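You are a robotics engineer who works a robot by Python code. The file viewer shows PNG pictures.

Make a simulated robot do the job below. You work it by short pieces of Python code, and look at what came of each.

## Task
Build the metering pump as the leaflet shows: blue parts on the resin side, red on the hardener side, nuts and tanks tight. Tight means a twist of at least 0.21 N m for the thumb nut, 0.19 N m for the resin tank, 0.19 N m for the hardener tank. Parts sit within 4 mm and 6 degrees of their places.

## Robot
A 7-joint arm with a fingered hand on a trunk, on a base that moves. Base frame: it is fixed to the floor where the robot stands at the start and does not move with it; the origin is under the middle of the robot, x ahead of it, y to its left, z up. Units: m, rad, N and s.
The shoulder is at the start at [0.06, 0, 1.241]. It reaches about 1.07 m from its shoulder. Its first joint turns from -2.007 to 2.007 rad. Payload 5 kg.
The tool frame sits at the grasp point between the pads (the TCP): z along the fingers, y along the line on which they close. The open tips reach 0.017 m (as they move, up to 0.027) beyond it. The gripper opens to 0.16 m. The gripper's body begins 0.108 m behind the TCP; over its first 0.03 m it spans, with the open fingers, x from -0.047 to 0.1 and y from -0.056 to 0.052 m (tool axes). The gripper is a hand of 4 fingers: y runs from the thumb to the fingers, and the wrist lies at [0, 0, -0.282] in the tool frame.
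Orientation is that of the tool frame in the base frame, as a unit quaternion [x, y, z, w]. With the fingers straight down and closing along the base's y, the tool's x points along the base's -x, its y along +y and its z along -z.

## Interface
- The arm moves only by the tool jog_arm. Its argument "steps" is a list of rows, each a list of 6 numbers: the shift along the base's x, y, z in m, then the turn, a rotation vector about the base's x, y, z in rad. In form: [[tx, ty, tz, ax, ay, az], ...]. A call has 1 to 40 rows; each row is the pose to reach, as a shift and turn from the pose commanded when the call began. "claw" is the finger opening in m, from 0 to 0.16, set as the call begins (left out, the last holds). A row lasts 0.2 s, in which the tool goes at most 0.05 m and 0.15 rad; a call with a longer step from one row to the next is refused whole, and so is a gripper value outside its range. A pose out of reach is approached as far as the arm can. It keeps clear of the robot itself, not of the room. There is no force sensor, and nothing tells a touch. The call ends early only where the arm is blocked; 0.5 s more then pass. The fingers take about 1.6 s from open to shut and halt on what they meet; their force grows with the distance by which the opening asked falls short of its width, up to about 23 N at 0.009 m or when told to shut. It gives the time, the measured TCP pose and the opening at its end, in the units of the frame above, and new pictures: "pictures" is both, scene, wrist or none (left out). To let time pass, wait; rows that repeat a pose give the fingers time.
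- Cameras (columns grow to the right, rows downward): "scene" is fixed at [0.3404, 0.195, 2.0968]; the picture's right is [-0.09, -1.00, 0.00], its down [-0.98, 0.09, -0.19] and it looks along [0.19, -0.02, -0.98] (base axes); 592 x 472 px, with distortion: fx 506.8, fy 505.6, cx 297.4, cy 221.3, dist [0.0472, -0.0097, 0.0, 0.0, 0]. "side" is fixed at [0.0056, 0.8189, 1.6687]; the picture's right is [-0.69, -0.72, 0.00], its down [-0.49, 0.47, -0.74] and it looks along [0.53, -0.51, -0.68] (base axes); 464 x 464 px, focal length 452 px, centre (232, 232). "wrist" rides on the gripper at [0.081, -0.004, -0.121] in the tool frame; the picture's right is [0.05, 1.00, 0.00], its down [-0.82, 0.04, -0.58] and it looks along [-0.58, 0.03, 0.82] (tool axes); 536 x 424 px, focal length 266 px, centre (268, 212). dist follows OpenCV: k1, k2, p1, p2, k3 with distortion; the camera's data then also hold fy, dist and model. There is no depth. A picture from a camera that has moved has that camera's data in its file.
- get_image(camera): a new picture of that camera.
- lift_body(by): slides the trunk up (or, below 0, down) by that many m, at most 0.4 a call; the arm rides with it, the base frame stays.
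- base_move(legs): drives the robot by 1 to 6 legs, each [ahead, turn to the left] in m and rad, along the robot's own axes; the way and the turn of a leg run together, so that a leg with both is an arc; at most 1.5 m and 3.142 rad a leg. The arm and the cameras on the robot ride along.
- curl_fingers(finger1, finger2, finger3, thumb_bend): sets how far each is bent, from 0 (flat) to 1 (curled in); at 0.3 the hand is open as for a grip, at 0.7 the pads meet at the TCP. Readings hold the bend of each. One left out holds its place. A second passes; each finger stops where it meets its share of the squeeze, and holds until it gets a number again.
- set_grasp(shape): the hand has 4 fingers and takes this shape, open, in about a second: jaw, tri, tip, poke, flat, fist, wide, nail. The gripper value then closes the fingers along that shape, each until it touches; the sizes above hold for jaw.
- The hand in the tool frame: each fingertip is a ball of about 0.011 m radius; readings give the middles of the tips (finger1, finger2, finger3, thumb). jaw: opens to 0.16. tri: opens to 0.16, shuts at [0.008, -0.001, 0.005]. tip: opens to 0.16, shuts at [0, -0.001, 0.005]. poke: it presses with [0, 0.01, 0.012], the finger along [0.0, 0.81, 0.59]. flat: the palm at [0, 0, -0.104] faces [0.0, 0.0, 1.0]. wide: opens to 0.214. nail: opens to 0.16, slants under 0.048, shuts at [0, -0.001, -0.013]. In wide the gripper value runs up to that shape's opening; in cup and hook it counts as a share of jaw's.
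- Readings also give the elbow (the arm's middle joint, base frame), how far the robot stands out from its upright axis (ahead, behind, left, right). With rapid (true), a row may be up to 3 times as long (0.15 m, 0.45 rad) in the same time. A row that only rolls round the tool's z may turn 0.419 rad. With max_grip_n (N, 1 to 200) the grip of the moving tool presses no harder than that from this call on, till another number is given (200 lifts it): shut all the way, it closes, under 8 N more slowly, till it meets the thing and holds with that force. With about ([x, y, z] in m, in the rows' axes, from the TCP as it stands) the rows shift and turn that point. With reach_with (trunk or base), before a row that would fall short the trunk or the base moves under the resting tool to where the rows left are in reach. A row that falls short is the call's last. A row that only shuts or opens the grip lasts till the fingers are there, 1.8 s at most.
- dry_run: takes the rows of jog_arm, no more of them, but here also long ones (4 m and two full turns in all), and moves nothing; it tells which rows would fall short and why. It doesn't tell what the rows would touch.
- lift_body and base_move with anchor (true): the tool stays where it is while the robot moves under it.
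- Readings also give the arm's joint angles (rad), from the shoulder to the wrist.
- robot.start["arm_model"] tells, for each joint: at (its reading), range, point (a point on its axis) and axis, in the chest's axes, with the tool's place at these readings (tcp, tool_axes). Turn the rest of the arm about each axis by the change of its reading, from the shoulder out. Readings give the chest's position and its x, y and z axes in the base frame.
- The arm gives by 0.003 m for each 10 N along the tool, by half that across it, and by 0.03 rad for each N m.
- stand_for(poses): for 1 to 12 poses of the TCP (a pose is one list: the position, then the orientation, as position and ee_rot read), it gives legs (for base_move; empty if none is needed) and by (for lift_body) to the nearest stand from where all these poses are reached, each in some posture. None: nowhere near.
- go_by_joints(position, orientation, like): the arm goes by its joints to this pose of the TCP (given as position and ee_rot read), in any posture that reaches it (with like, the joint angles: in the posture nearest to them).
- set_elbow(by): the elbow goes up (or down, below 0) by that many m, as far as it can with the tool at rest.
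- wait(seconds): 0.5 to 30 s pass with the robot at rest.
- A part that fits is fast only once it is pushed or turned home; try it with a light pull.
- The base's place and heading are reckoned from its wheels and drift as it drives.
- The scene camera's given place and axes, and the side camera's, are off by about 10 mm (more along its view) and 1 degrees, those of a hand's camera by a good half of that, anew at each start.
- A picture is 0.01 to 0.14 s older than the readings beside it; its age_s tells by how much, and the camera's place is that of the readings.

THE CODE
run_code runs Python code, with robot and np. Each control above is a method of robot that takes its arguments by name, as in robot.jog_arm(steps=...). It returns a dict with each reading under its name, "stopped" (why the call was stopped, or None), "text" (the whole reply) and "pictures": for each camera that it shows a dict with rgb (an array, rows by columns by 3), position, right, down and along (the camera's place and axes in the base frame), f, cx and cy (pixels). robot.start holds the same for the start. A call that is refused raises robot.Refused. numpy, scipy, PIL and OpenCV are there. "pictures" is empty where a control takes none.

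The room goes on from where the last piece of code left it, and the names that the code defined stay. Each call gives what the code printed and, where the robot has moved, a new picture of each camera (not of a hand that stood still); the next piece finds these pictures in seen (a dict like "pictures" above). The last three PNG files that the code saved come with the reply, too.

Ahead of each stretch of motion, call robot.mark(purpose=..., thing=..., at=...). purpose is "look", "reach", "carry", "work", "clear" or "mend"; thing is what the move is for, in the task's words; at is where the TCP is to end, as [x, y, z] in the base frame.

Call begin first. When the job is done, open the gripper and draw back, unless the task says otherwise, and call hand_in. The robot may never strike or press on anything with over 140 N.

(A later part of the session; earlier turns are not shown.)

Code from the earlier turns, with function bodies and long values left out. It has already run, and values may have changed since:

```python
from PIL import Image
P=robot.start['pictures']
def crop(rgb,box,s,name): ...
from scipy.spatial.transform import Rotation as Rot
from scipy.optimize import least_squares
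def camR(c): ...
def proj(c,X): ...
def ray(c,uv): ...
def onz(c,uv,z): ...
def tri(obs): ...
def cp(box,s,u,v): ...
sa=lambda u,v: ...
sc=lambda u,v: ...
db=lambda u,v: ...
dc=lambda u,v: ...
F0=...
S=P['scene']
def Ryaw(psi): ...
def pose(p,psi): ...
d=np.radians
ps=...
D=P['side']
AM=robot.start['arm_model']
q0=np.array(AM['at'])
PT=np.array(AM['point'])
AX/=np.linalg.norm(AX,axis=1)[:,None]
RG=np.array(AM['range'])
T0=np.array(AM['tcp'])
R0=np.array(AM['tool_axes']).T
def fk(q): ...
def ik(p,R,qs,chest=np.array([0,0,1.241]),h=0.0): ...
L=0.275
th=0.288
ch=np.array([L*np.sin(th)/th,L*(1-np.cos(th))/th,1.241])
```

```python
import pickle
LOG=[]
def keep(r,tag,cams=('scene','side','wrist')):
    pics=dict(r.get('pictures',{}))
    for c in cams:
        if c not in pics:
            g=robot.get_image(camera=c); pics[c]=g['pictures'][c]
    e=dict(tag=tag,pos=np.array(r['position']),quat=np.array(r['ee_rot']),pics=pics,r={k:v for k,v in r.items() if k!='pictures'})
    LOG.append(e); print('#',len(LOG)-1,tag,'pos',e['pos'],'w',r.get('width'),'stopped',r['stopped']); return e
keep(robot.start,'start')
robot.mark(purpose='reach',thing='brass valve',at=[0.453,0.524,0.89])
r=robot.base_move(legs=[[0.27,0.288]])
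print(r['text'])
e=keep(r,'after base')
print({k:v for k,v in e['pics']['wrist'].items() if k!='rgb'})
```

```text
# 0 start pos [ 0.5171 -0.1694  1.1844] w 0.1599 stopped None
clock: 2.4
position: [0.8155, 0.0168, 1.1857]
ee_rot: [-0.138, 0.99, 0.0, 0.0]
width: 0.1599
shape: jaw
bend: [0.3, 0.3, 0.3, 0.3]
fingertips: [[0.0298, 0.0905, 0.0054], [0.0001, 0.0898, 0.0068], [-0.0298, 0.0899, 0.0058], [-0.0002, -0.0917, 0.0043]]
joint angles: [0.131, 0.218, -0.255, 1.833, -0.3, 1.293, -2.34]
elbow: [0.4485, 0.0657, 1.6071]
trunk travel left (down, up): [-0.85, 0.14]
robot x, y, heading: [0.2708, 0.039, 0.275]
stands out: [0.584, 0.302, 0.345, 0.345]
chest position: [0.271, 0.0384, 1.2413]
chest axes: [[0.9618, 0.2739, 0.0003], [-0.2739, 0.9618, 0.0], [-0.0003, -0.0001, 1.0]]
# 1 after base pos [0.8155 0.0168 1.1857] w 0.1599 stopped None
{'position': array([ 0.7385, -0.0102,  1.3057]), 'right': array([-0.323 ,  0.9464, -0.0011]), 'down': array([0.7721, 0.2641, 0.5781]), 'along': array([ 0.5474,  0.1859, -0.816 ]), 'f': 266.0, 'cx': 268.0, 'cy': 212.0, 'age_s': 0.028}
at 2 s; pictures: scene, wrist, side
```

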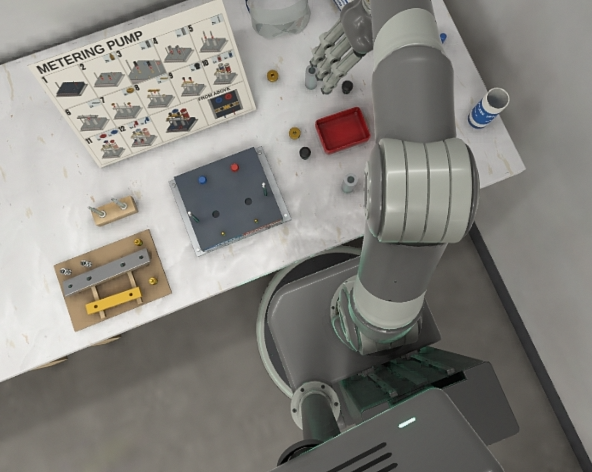

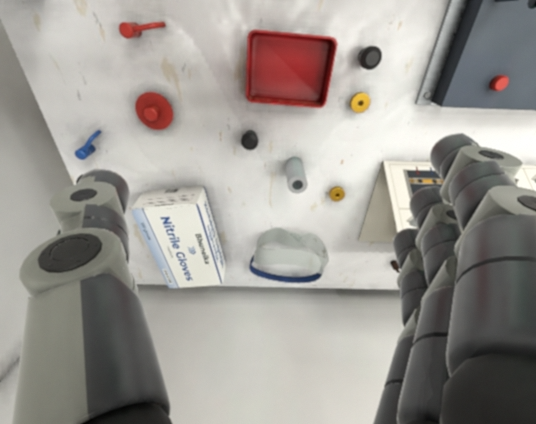

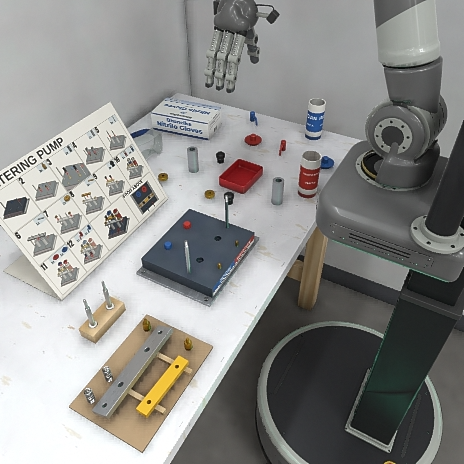

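```python
from scipy.spatial.transform import Slerp
from scipy.interpolate import CubicSpline, PchipInterpolator
CMD=dict(p=np.array([0.8154,0.0165,1.185]),R=Ryaw(0.277))
A=d(16.5); N=np.array([np.cos(A),np.sin(A),0]);U=np.array([-np.sin(A),np.cos(A),0]);Z=np.array([0,0,1.])
def T(n,u,z): return n*N+u*U+z*Z
def toT(p): return np.array([p@N,p@U,p[2]])
def Rt(psi,tilt=0): return Rot.from_euler('z',psi)*Rot.from_euler('y',-tilt)*Rot.from_quat([0,1,0,0])
def plan(wps,v=0.04,w=0.13,nmin=2,ease=True):
    """smooth path from the commanded pose through waypoints [(p,R or None),...]"""
    ps=[CMD['p']];Rs=[CMD['R']]
    for p,R in wps:
        ps.append(np.array(p,float));Rs.append(R if R is not None else Rs[-1])
    ps=np.array(ps)
    seg=[max(np.linalg.norm(ps[i+1]-ps[i])/v,(Rs[i+1]*Rs[i].inv()).magnitude()/w,1e-3) for i in range(len(wps))]
    t=np.r_[0,np.cumsum(seg)]
    fp=PchipInterpolator(t,ps) if len(wps)>1 else (lambda s:ps[0]+np.outer(s/t[-1],ps[1]-ps[0]))
    fr=Slerp(t,Rot.concatenate(Rs))
    n=max(nmin,int(np.ceil(t[-1]))+(1 if ease and t[-1]>2 else 0))
    while True:
        s=np.linspace(0,1,n+1)
        if ease and n>3:
            vel=np.ones(n);vel[0]=0.6;vel[-1]=0.45;vel[-2]=0.85;s=np.r_[0,np.cumsum(vel)]/vel.sum()
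        s=np.clip(s*t[-1],0,t[-1]);pp=fp(s);rr=fr(s)
        if np.linalg.norm(np.diff(pp,axis=0),axis=1).max()<0.049 and (rr[1:]*rr[:-1].inv()).magnitude().max()<0.148: break
        n+=1
    return pp[1:],rr[1:]
def rows_of(pp,rr): return [list(map(float,np.r_[pp[i]-CMD['p'],(rr[i]*CMD['R'].inv()).as_rotvec()])) for i in range(len(pp))]
def run(pp,rr,tag='',cams=('scene','side','wrist'),**kw):
    r=robot.jog_arm(steps=rows_of(pp,rr),**kw)
    if r['stopped']: print('STOPPED',r['text'])
    CMD['p']=np.array(pp[-1]);CMD['R']=rr[len(pp)-1]
    e=keep(r,tag,cams);e['cp']=CMD['p'].copy();e['cR']=CMD['R']
    print('   dev mm',(1000*(e['pos']-CMD['p'])).round(1),'rot',(Rot.from_quat(e['quat'])*CMD['R'].inv()).as_rotvec().round(4),'q',r['joint angles'],'t',r['clock'])
    return e
def go(wps,tag='',v=0.04,w=0.13,nmin=2,cams=('scene','side','wrist'),**kw):
    pp,rr=plan(wps,v,w,nmin);return run(pp,rr,tag,cams,**kw)
def dry(wps,**kw):
    pp,rr=plan(wps,**kw);print(len(pp),robot.dry_run(steps=rows_of(pp,rr))['text'])
LOG[1]['cp']=CMD['p'].copy();LOG[1]['cR']=CMD['R']
r=robot.set_grasp(shape='tip');print(r['text'])
robot.mark(purpose='look',thing='leaflet',at=list(T(0.85,0.10,1.09)))
wp=[(T(0.85,0.10,1.09),Rt(A,d(20)))]
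dry(wp)
e=go(wp,'leaflet right')
def up(e,name,s=3,box=None,cam='wrist',rot=False):
    im=Image.fromarray(e['pics'][cam]['rgb'])
    if box: im=im.crop(box)
    im=im.resize((im.width*s,im.height*s),Image.BICUBIC)
    if rot: im=im.rotate(180)
    im.save(name)
up(e,'a.png',3,rot=True)
```

```text
clock: 3.3
position: [0.8158, 0.0171, 1.1855]
ee_rot: [-0.138, 0.99, 0.0, 0.0]
width: 0.1599
shape: tip
bend: [0.01, 0.3, 0.01, 0.28]
fingertips: [[0.0301, 0.1245, -0.0135], [0.0001, 0.0898, 0.0068], [-0.03, 0.1236, -0.0146], [0.0004, -0.0933, 0.0039]]
joint angles: [0.131, 0.218, -0.255, 1.833, -0.298, 1.293, -2.34]
elbow: [0.4485, 0.0657, 1.6071]
trunk travel left (down, up): [-0.85, 0.14]
robot x, y, heading: [0.2707, 0.039, 0.275]
stands out: [0.584, 0.302, 0.345, 0.345]
chest position: [0.2713, 0.0385, 1.2413]
chest axes: [[0.9617, 0.2741, -0.0001], [-0.2741, 0.9617, 0.0], [0.0001, 0.0, 1.0]]
10 every row is in reach
fingertips at the last pose, as now bent (base frame): [[0.719, 0.447, 1.092], [0.762, 0.425, 1.084], [0.773, 0.463, 1.113], [0.814, 0.249, 1.086]]
# 2 leaflet right pos [0.7843 0.3371 1.0873] w 0.1599 stopped None
   dev mm [-2.3 -0.2 -2.7] rot [-0.0026 -0.0025 -0.0053] q [-0.398, 0.264, -0.07, 2.096, -0.346, 0.529, -1.204] t 5.7
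at 6 s; pictures: scene, wrist, side, a.png
```

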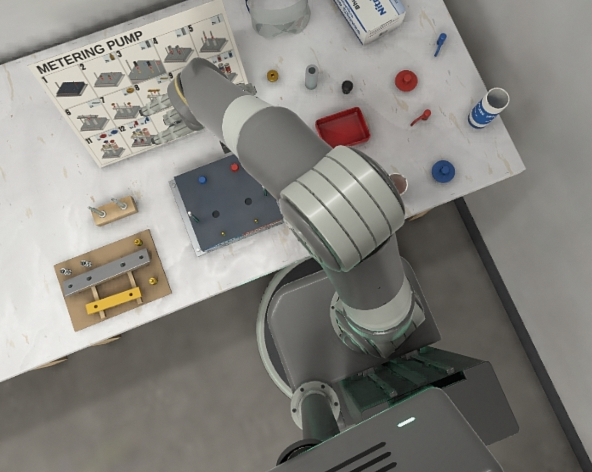

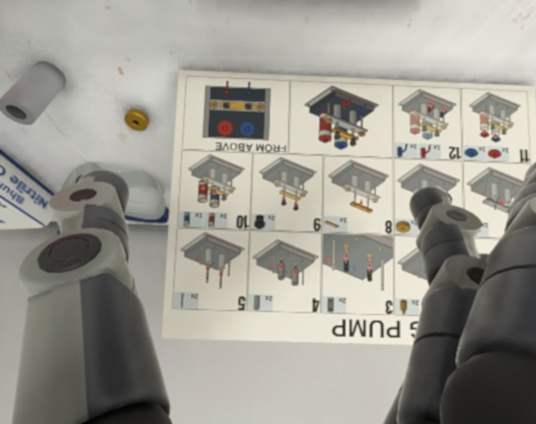

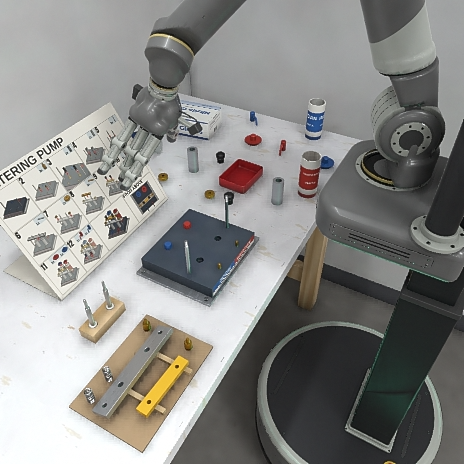

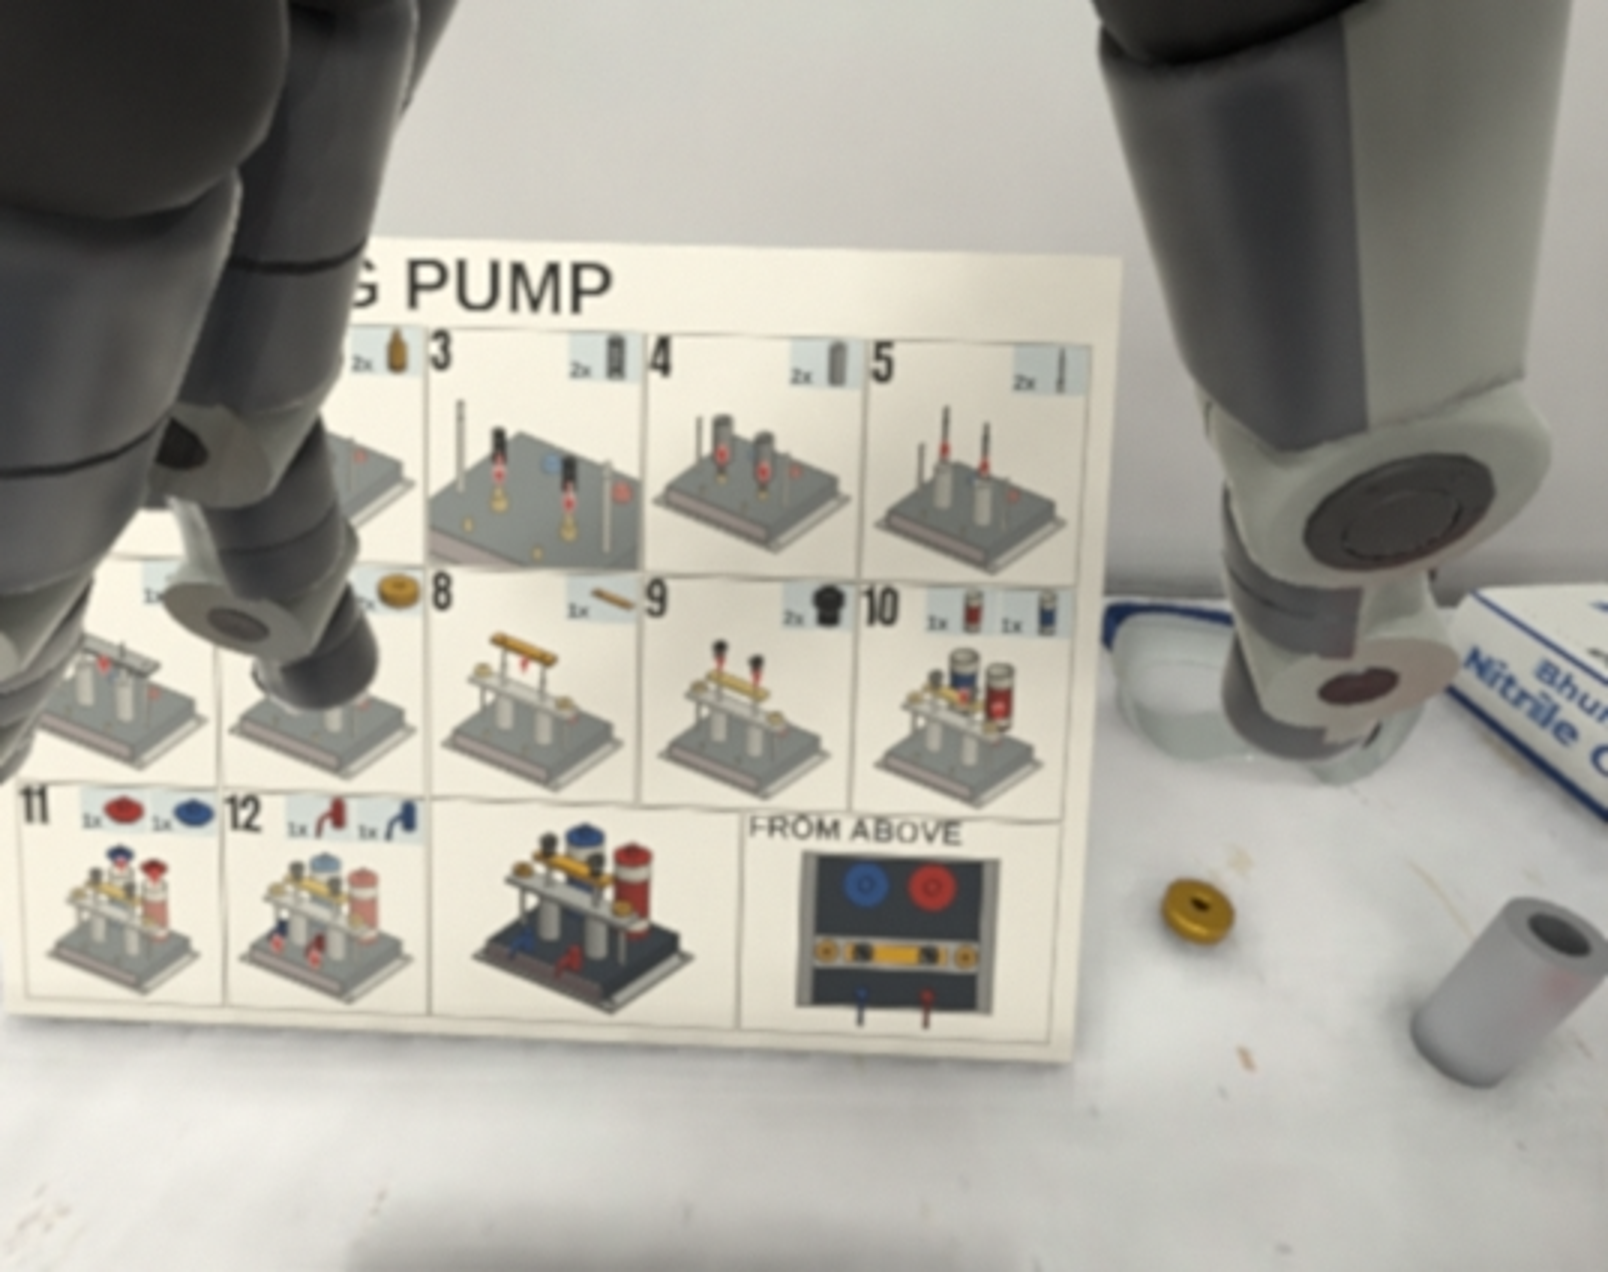

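```python
g=robot.get_image(camera='wrist');print(g['text'],g.keys());print(g['pictures']['wrist']['position'],e['pics']['wrist']['position'])
up(e,'b.png',6,box=(180,70,536,345),rot=True)
robot.mark(purpose='reach',thing='brass valve',at=[0.453,0.524,0.89])
e=go([(T(0.69,0.20,1.06),Rt(d(-45)))],'over pump')
up(e,'a.png',3)
```

```text
taken dict_keys(['stopped', 'text', 'taken', 'pictures'])
[0.6729 0.3007 1.1732] [0.6729 0.3007 1.1732]
# 3 over pump pos [0.605  0.3885 1.0586] w 0.1599 stopped None
   dev mm [ 0.2  0.8 -1.4] rot [0.0008 0.0018 0.0014] q [-0.745, 0.267, -0.162, 2.136, -0.159, 0.862, -0.194] t 8.2
at 8 s; pictures: scene, wrist, side, a.png
```

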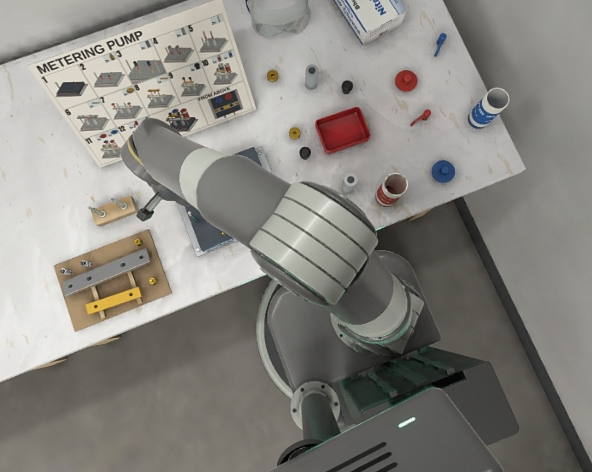

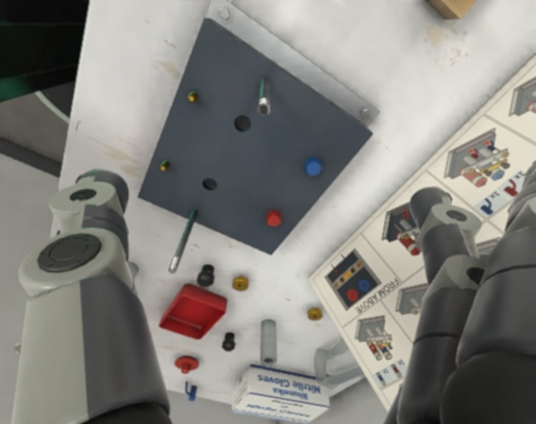

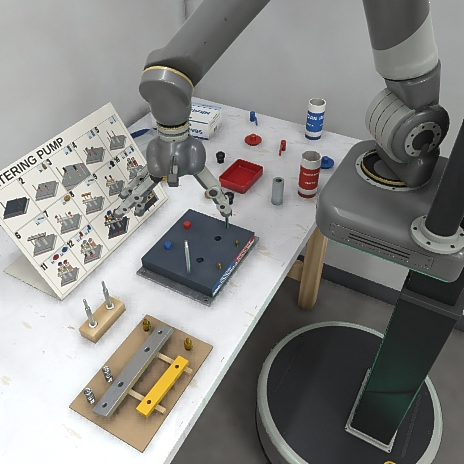

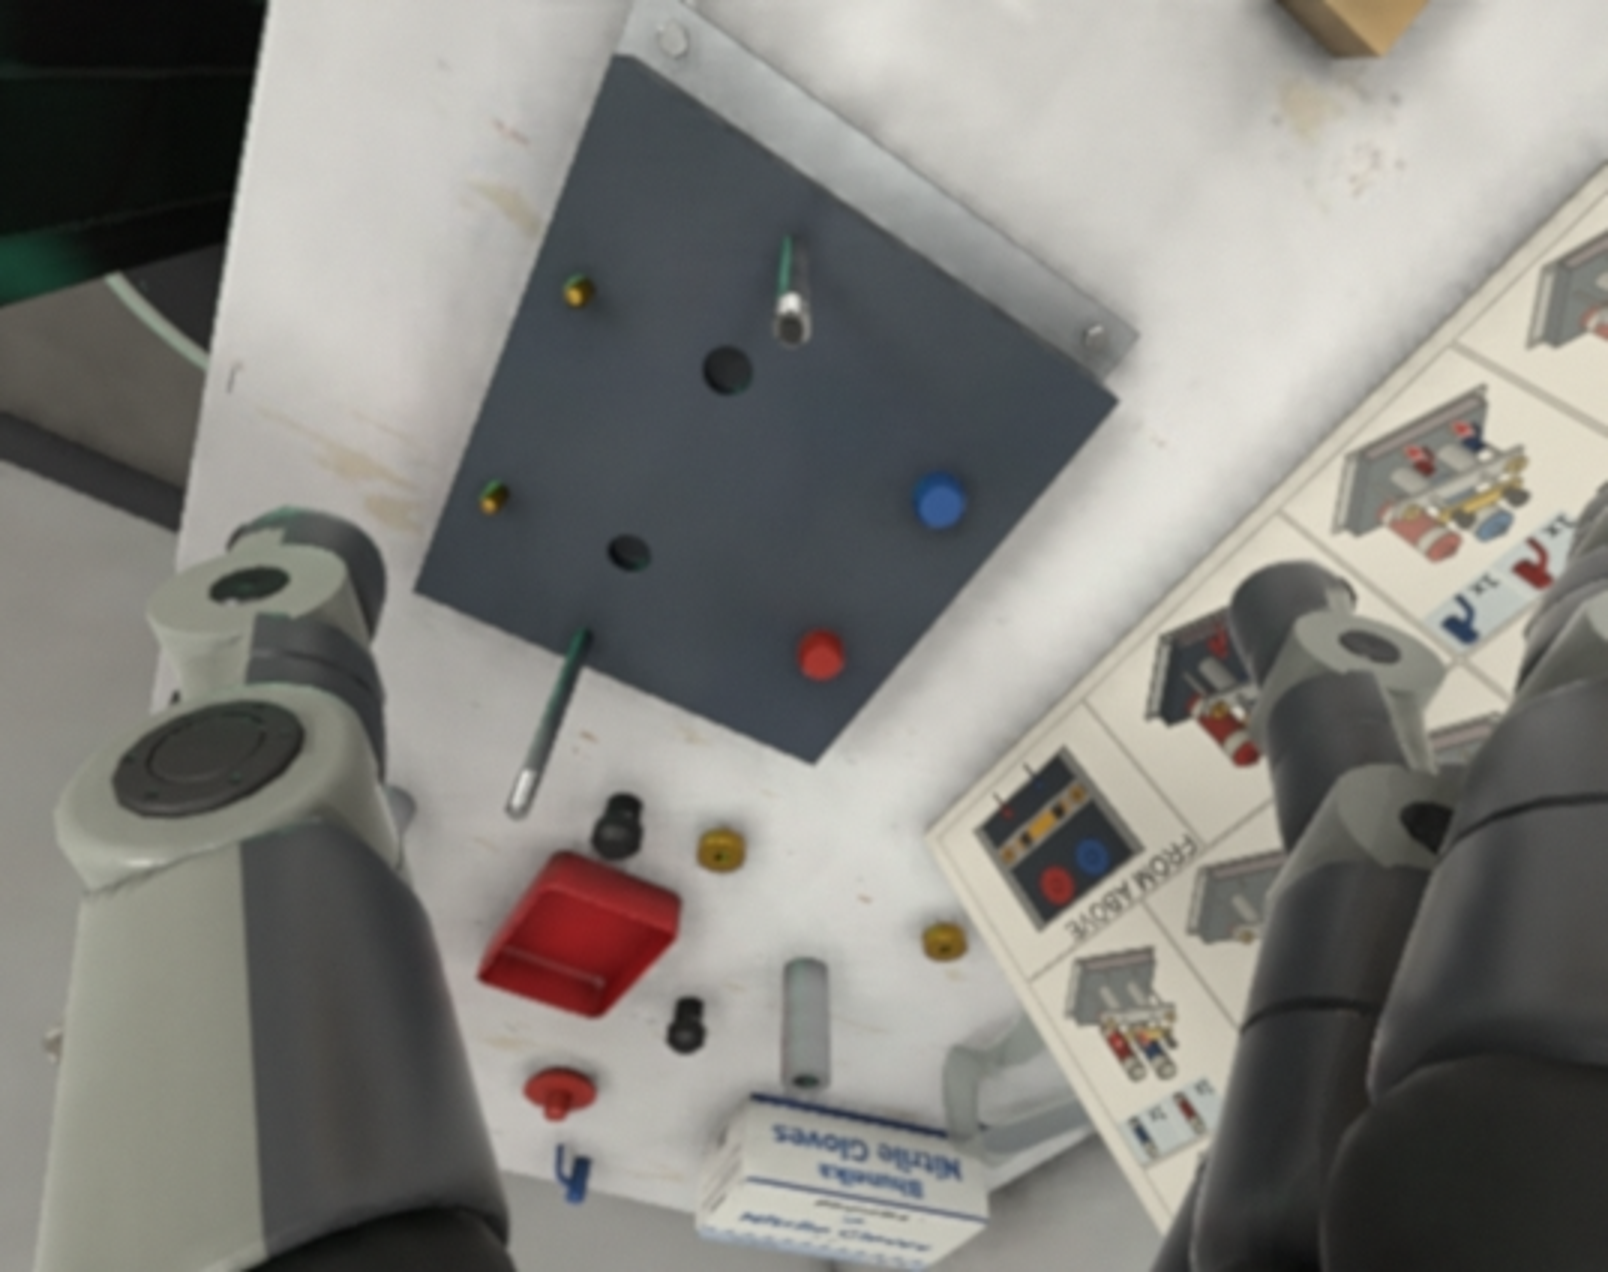

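```python
PSI=d(-73.5)
e=go([(T(0.62,0.33,1.03),Rt(d(-65))),(T(0.583,0.374,0.95),Rt(PSI))],'above v2',claw=0.045)
print(e['r']['text'])
up(e,'a.png',3); up(e,'b.png',5,box=(60,160,260,400),cam='side')
```

```text
# 4 above v2 pos [0.4499 0.5203 0.9489] w 0.0546 stopped None
   dev mm [-2.9 -3.9 -1.1] rot [ 0.0016 -0.0012 -0.0014] q [-1.143, 0.574, -0.124, 2.021, -0.04, 0.642, 0.757] t 10.2
clock: 10.2
position: [0.4499, 0.5203, 0.9489]
ee_rot: [0.599, 0.801, 0.001, 0.0]
width: 0.0546
shape: tip
bend: [0.01, 0.58, 0.01, 0.54]
fingertips: [[0.0301, 0.1241, -0.0152], [0.0001, 0.0338, 0.0063], [-0.03, 0.1246, -0.0152], [0.0005, -0.0441, 0.0043]]
joint angles: [-1.143, 0.574, -0.124, 2.021, -0.04, 0.642, 0.757]
elbow: [0.3665, 0.2952, 1.5443]
joints allow a turn about the tool's z of: [2.967, -4.538]
trunk travel left (down, up): [-0.85, 0.14]
robot x, y, heading: [0.2707, 0.039, 0.275]
stands out: [0.445, 0.302, 0.521, 0.345]
chest position: [0.2709, 0.0384, 1.241]
chest axes: [[0.9617, 0.2741, 0.0003], [-0.2741, 0.9617, 0.0], [-0.0003, -0.0001, 1.0]]
at 10 s; pictures: scene, wrist, side, a.png, b.png
```

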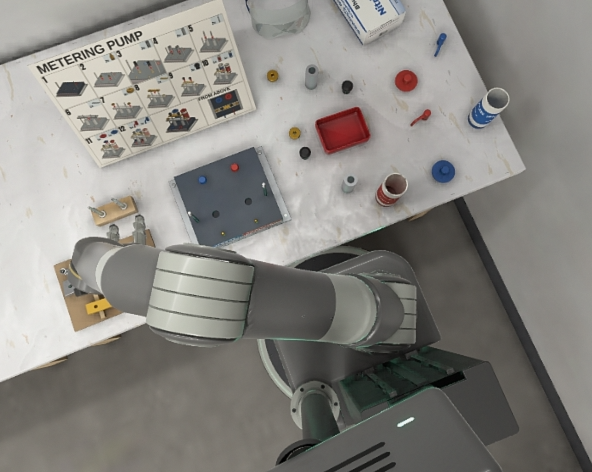

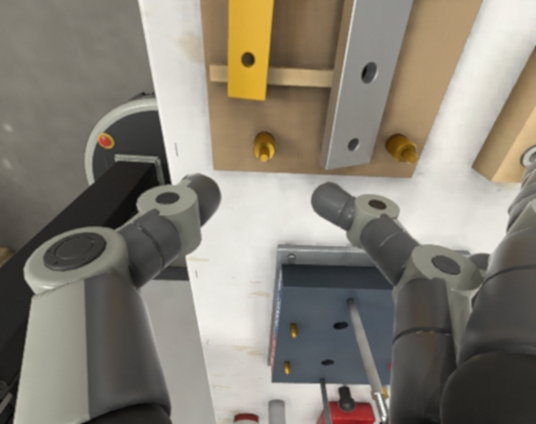

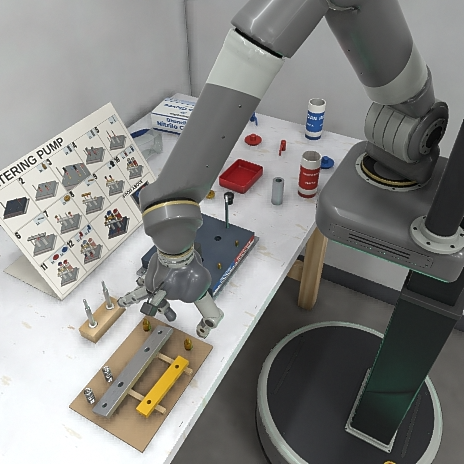

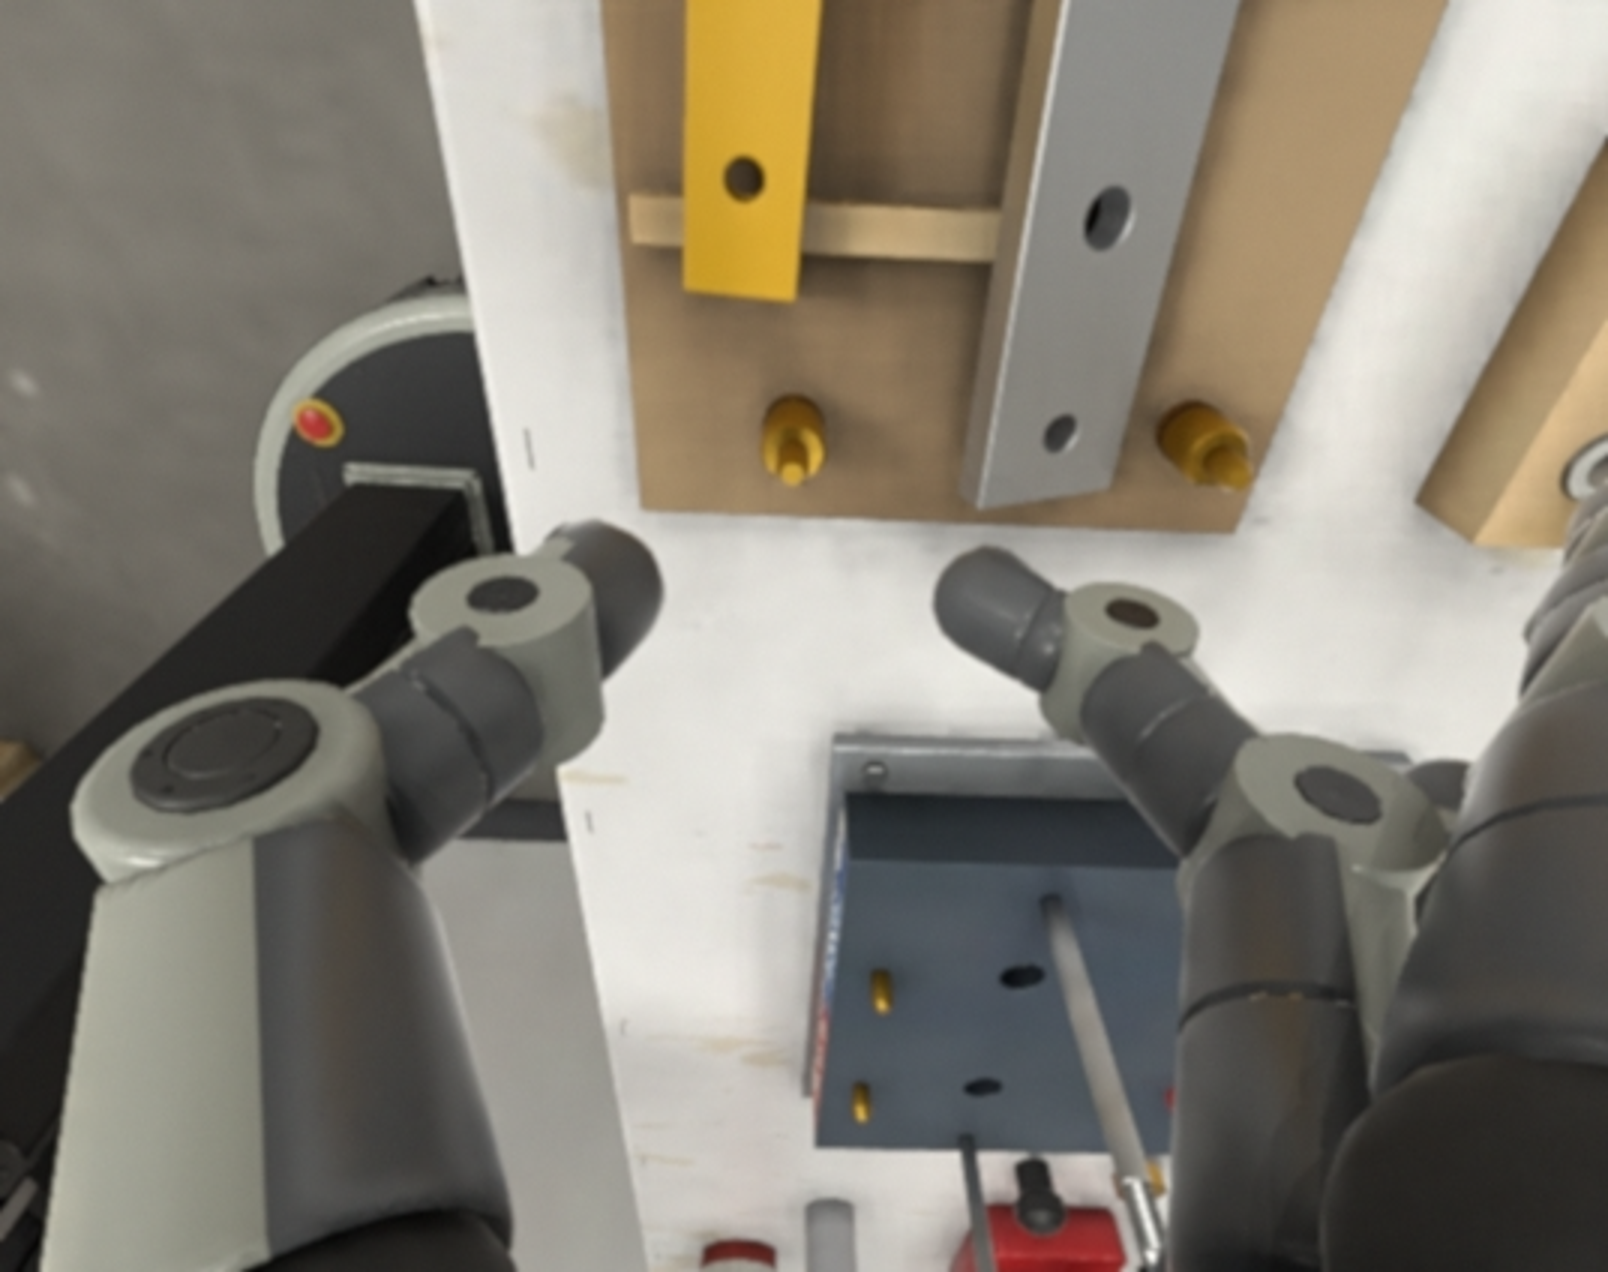

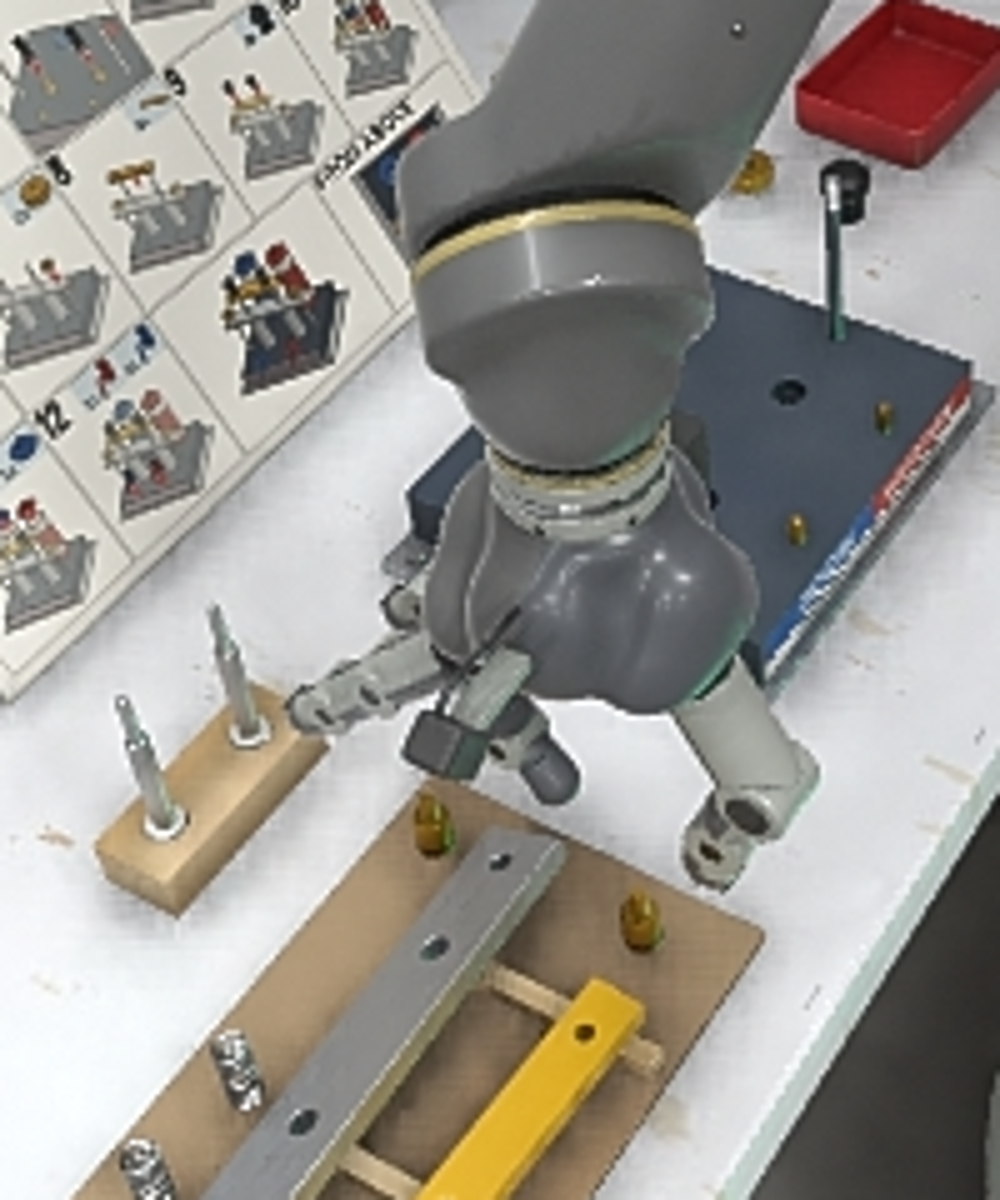

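```python
print(seen['wrist']['position'],e['pics']['wrist']['position'])
g=robot.get_image(camera='wrist');c=g['pictures']['wrist'];print(c['position'],c['age_s'],g['taken'])
for x in LOG:
    c=x['pics']['wrist'];R=Rot.from_quat(x['quat'])
    print(x['tag'],R.inv().apply(c['position']-x['pos']),(camR(c)@R.as_matrix()).round(4).tolist())
    q=np.array(x['r']['joint angles']);p,Rm,_=fk(q);Rc=np.array(x['r']['chest axes']).T
    print('    fk',Rc@p+np.array(x['r']['chest position']),'read',x['pos'],'cmd',x.get('cp'))
up(dict(pics=g['pictures']),'a.png',3)
```

```text
[0.4231 0.5984 1.0695] [0.4231 0.5984 1.0695]
[0.4231 0.5984 1.0695] 0.024 
start [ 0.0807 -0.0049 -0.1215] [[0.0503, 0.9987, -0.0015], [-0.8156, 0.0402, -0.5772], [-0.5764, 0.0302, 0.8166]]
    fk [ 0.5173 -0.1694  1.184 ] read [ 0.5171 -0.1694  1.1844] cmd None
after base [ 0.0814 -0.0049 -0.12  ] [[0.0518, 0.9987, 0.0011], [-0.8149, 0.0429, -0.5781], [-0.5773, 0.0291, 0.816]]
    fk [0.8152 0.0169 1.1855] read [0.8155 0.0168 1.1857] cmd [0.8154 0.0165 1.185 ]
leaflet right [ 0.0805 -0.0042 -0.1209] [[0.0527, 0.9986, -0.005], [-0.816, 0.0402, -0.5766], [-0.5756, 0.0344, 0.817]]
    fk [0.7857 0.3373 1.0891] read [0.7843 0.3371 1.0873] cmd [0.7866 0.3373 1.09  ]
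over pump [ 0.0806 -0.003  -0.1204] [[0.0488, 0.9988, -0.0021], [-0.8157, 0.0387, -0.5772], [-0.5764, 0.0299, 0.8166]]
    fk [0.6067 0.3894 1.0592] read [0.605  0.3885 1.0586] cmd [0.6048 0.3877 1.06  ]
above v2 [ 0.0826 -0.0034 -0.1205] [[0.0545, 0.9985, -0.0001], [-0.8157, 0.0444, -0.5768], [-0.5759, 0.0315, 0.8169]]
    fk [0.4511 0.5205 0.9493] read [0.4499 0.5203 0.9489] cmd [0.4528 0.5242 0.95  ]
at 10 s; pictures: a.png
```

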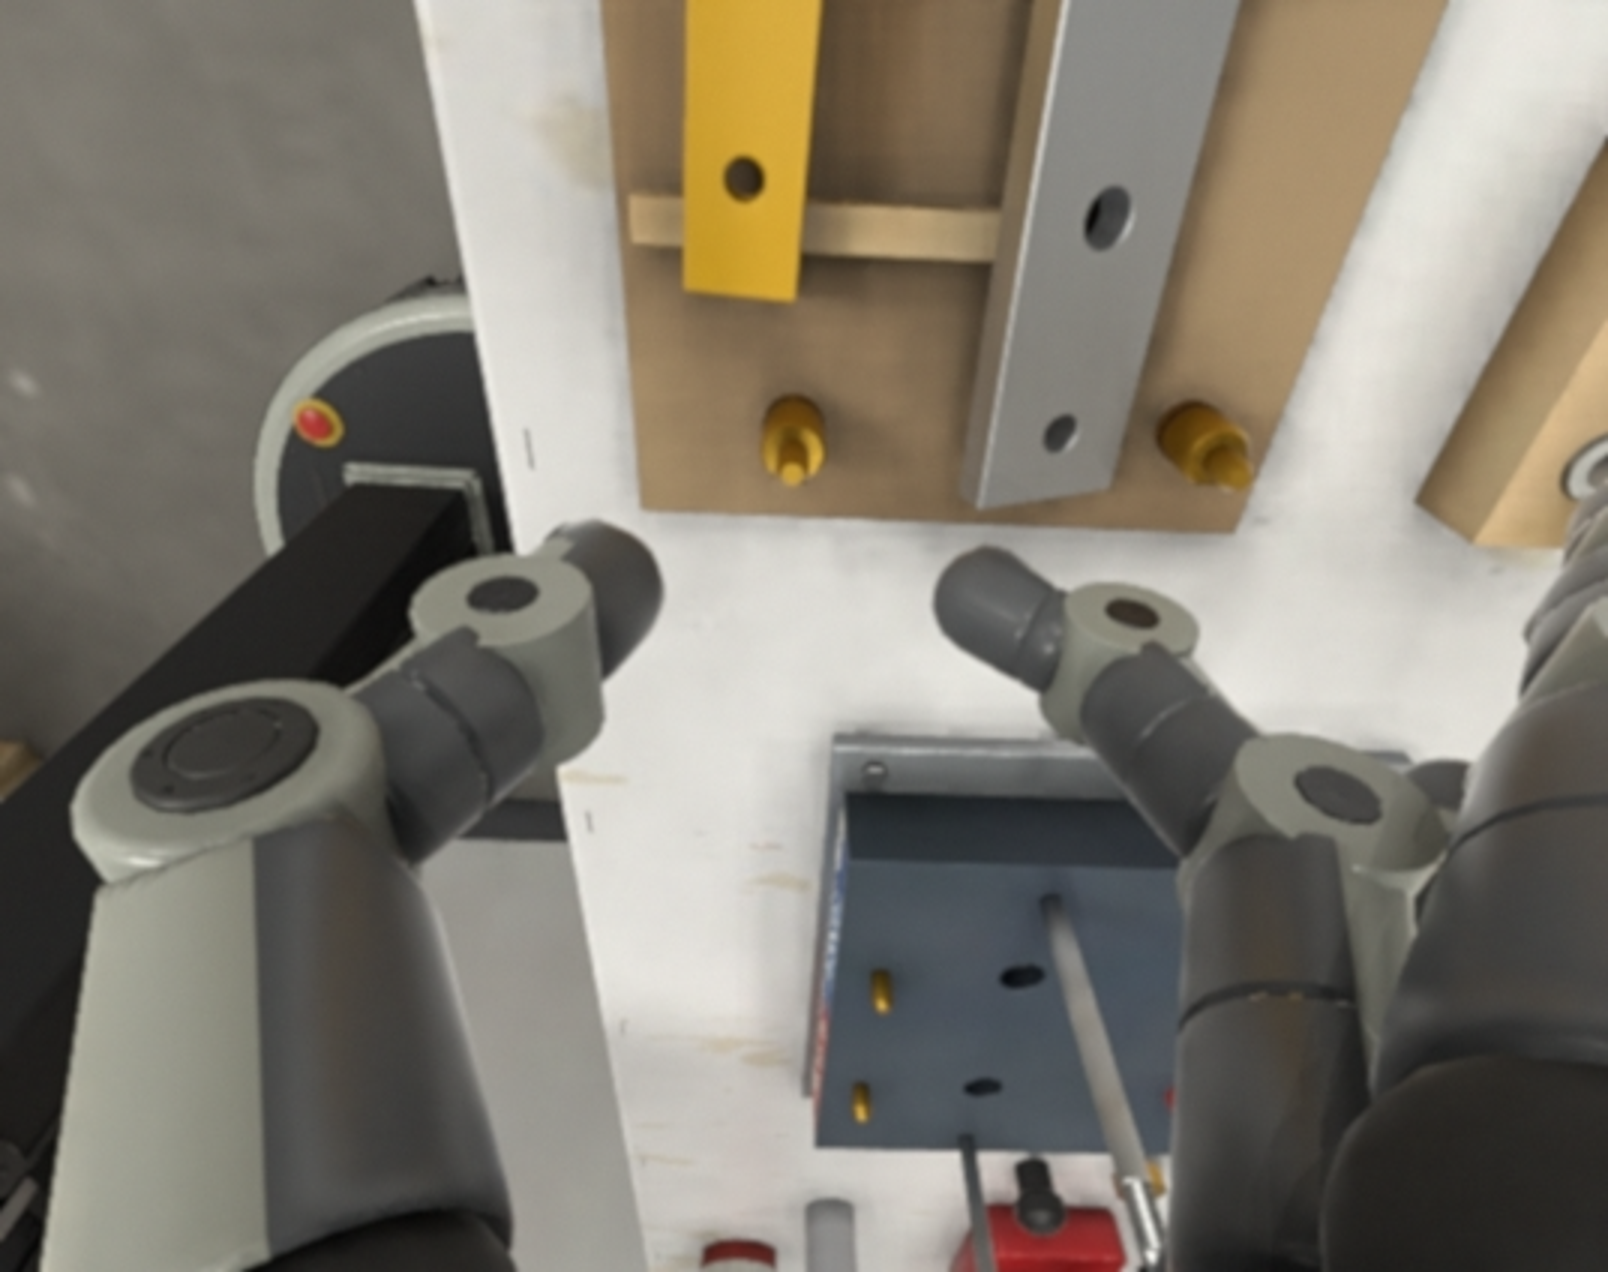

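```python
up(LOG[1],'a.png',3,box=(0,0,536,300)); up(LOG[2],'b.png',3,box=(0,0,536,350))
```

```text
at 10 s; pictures: a.png, b.png
```

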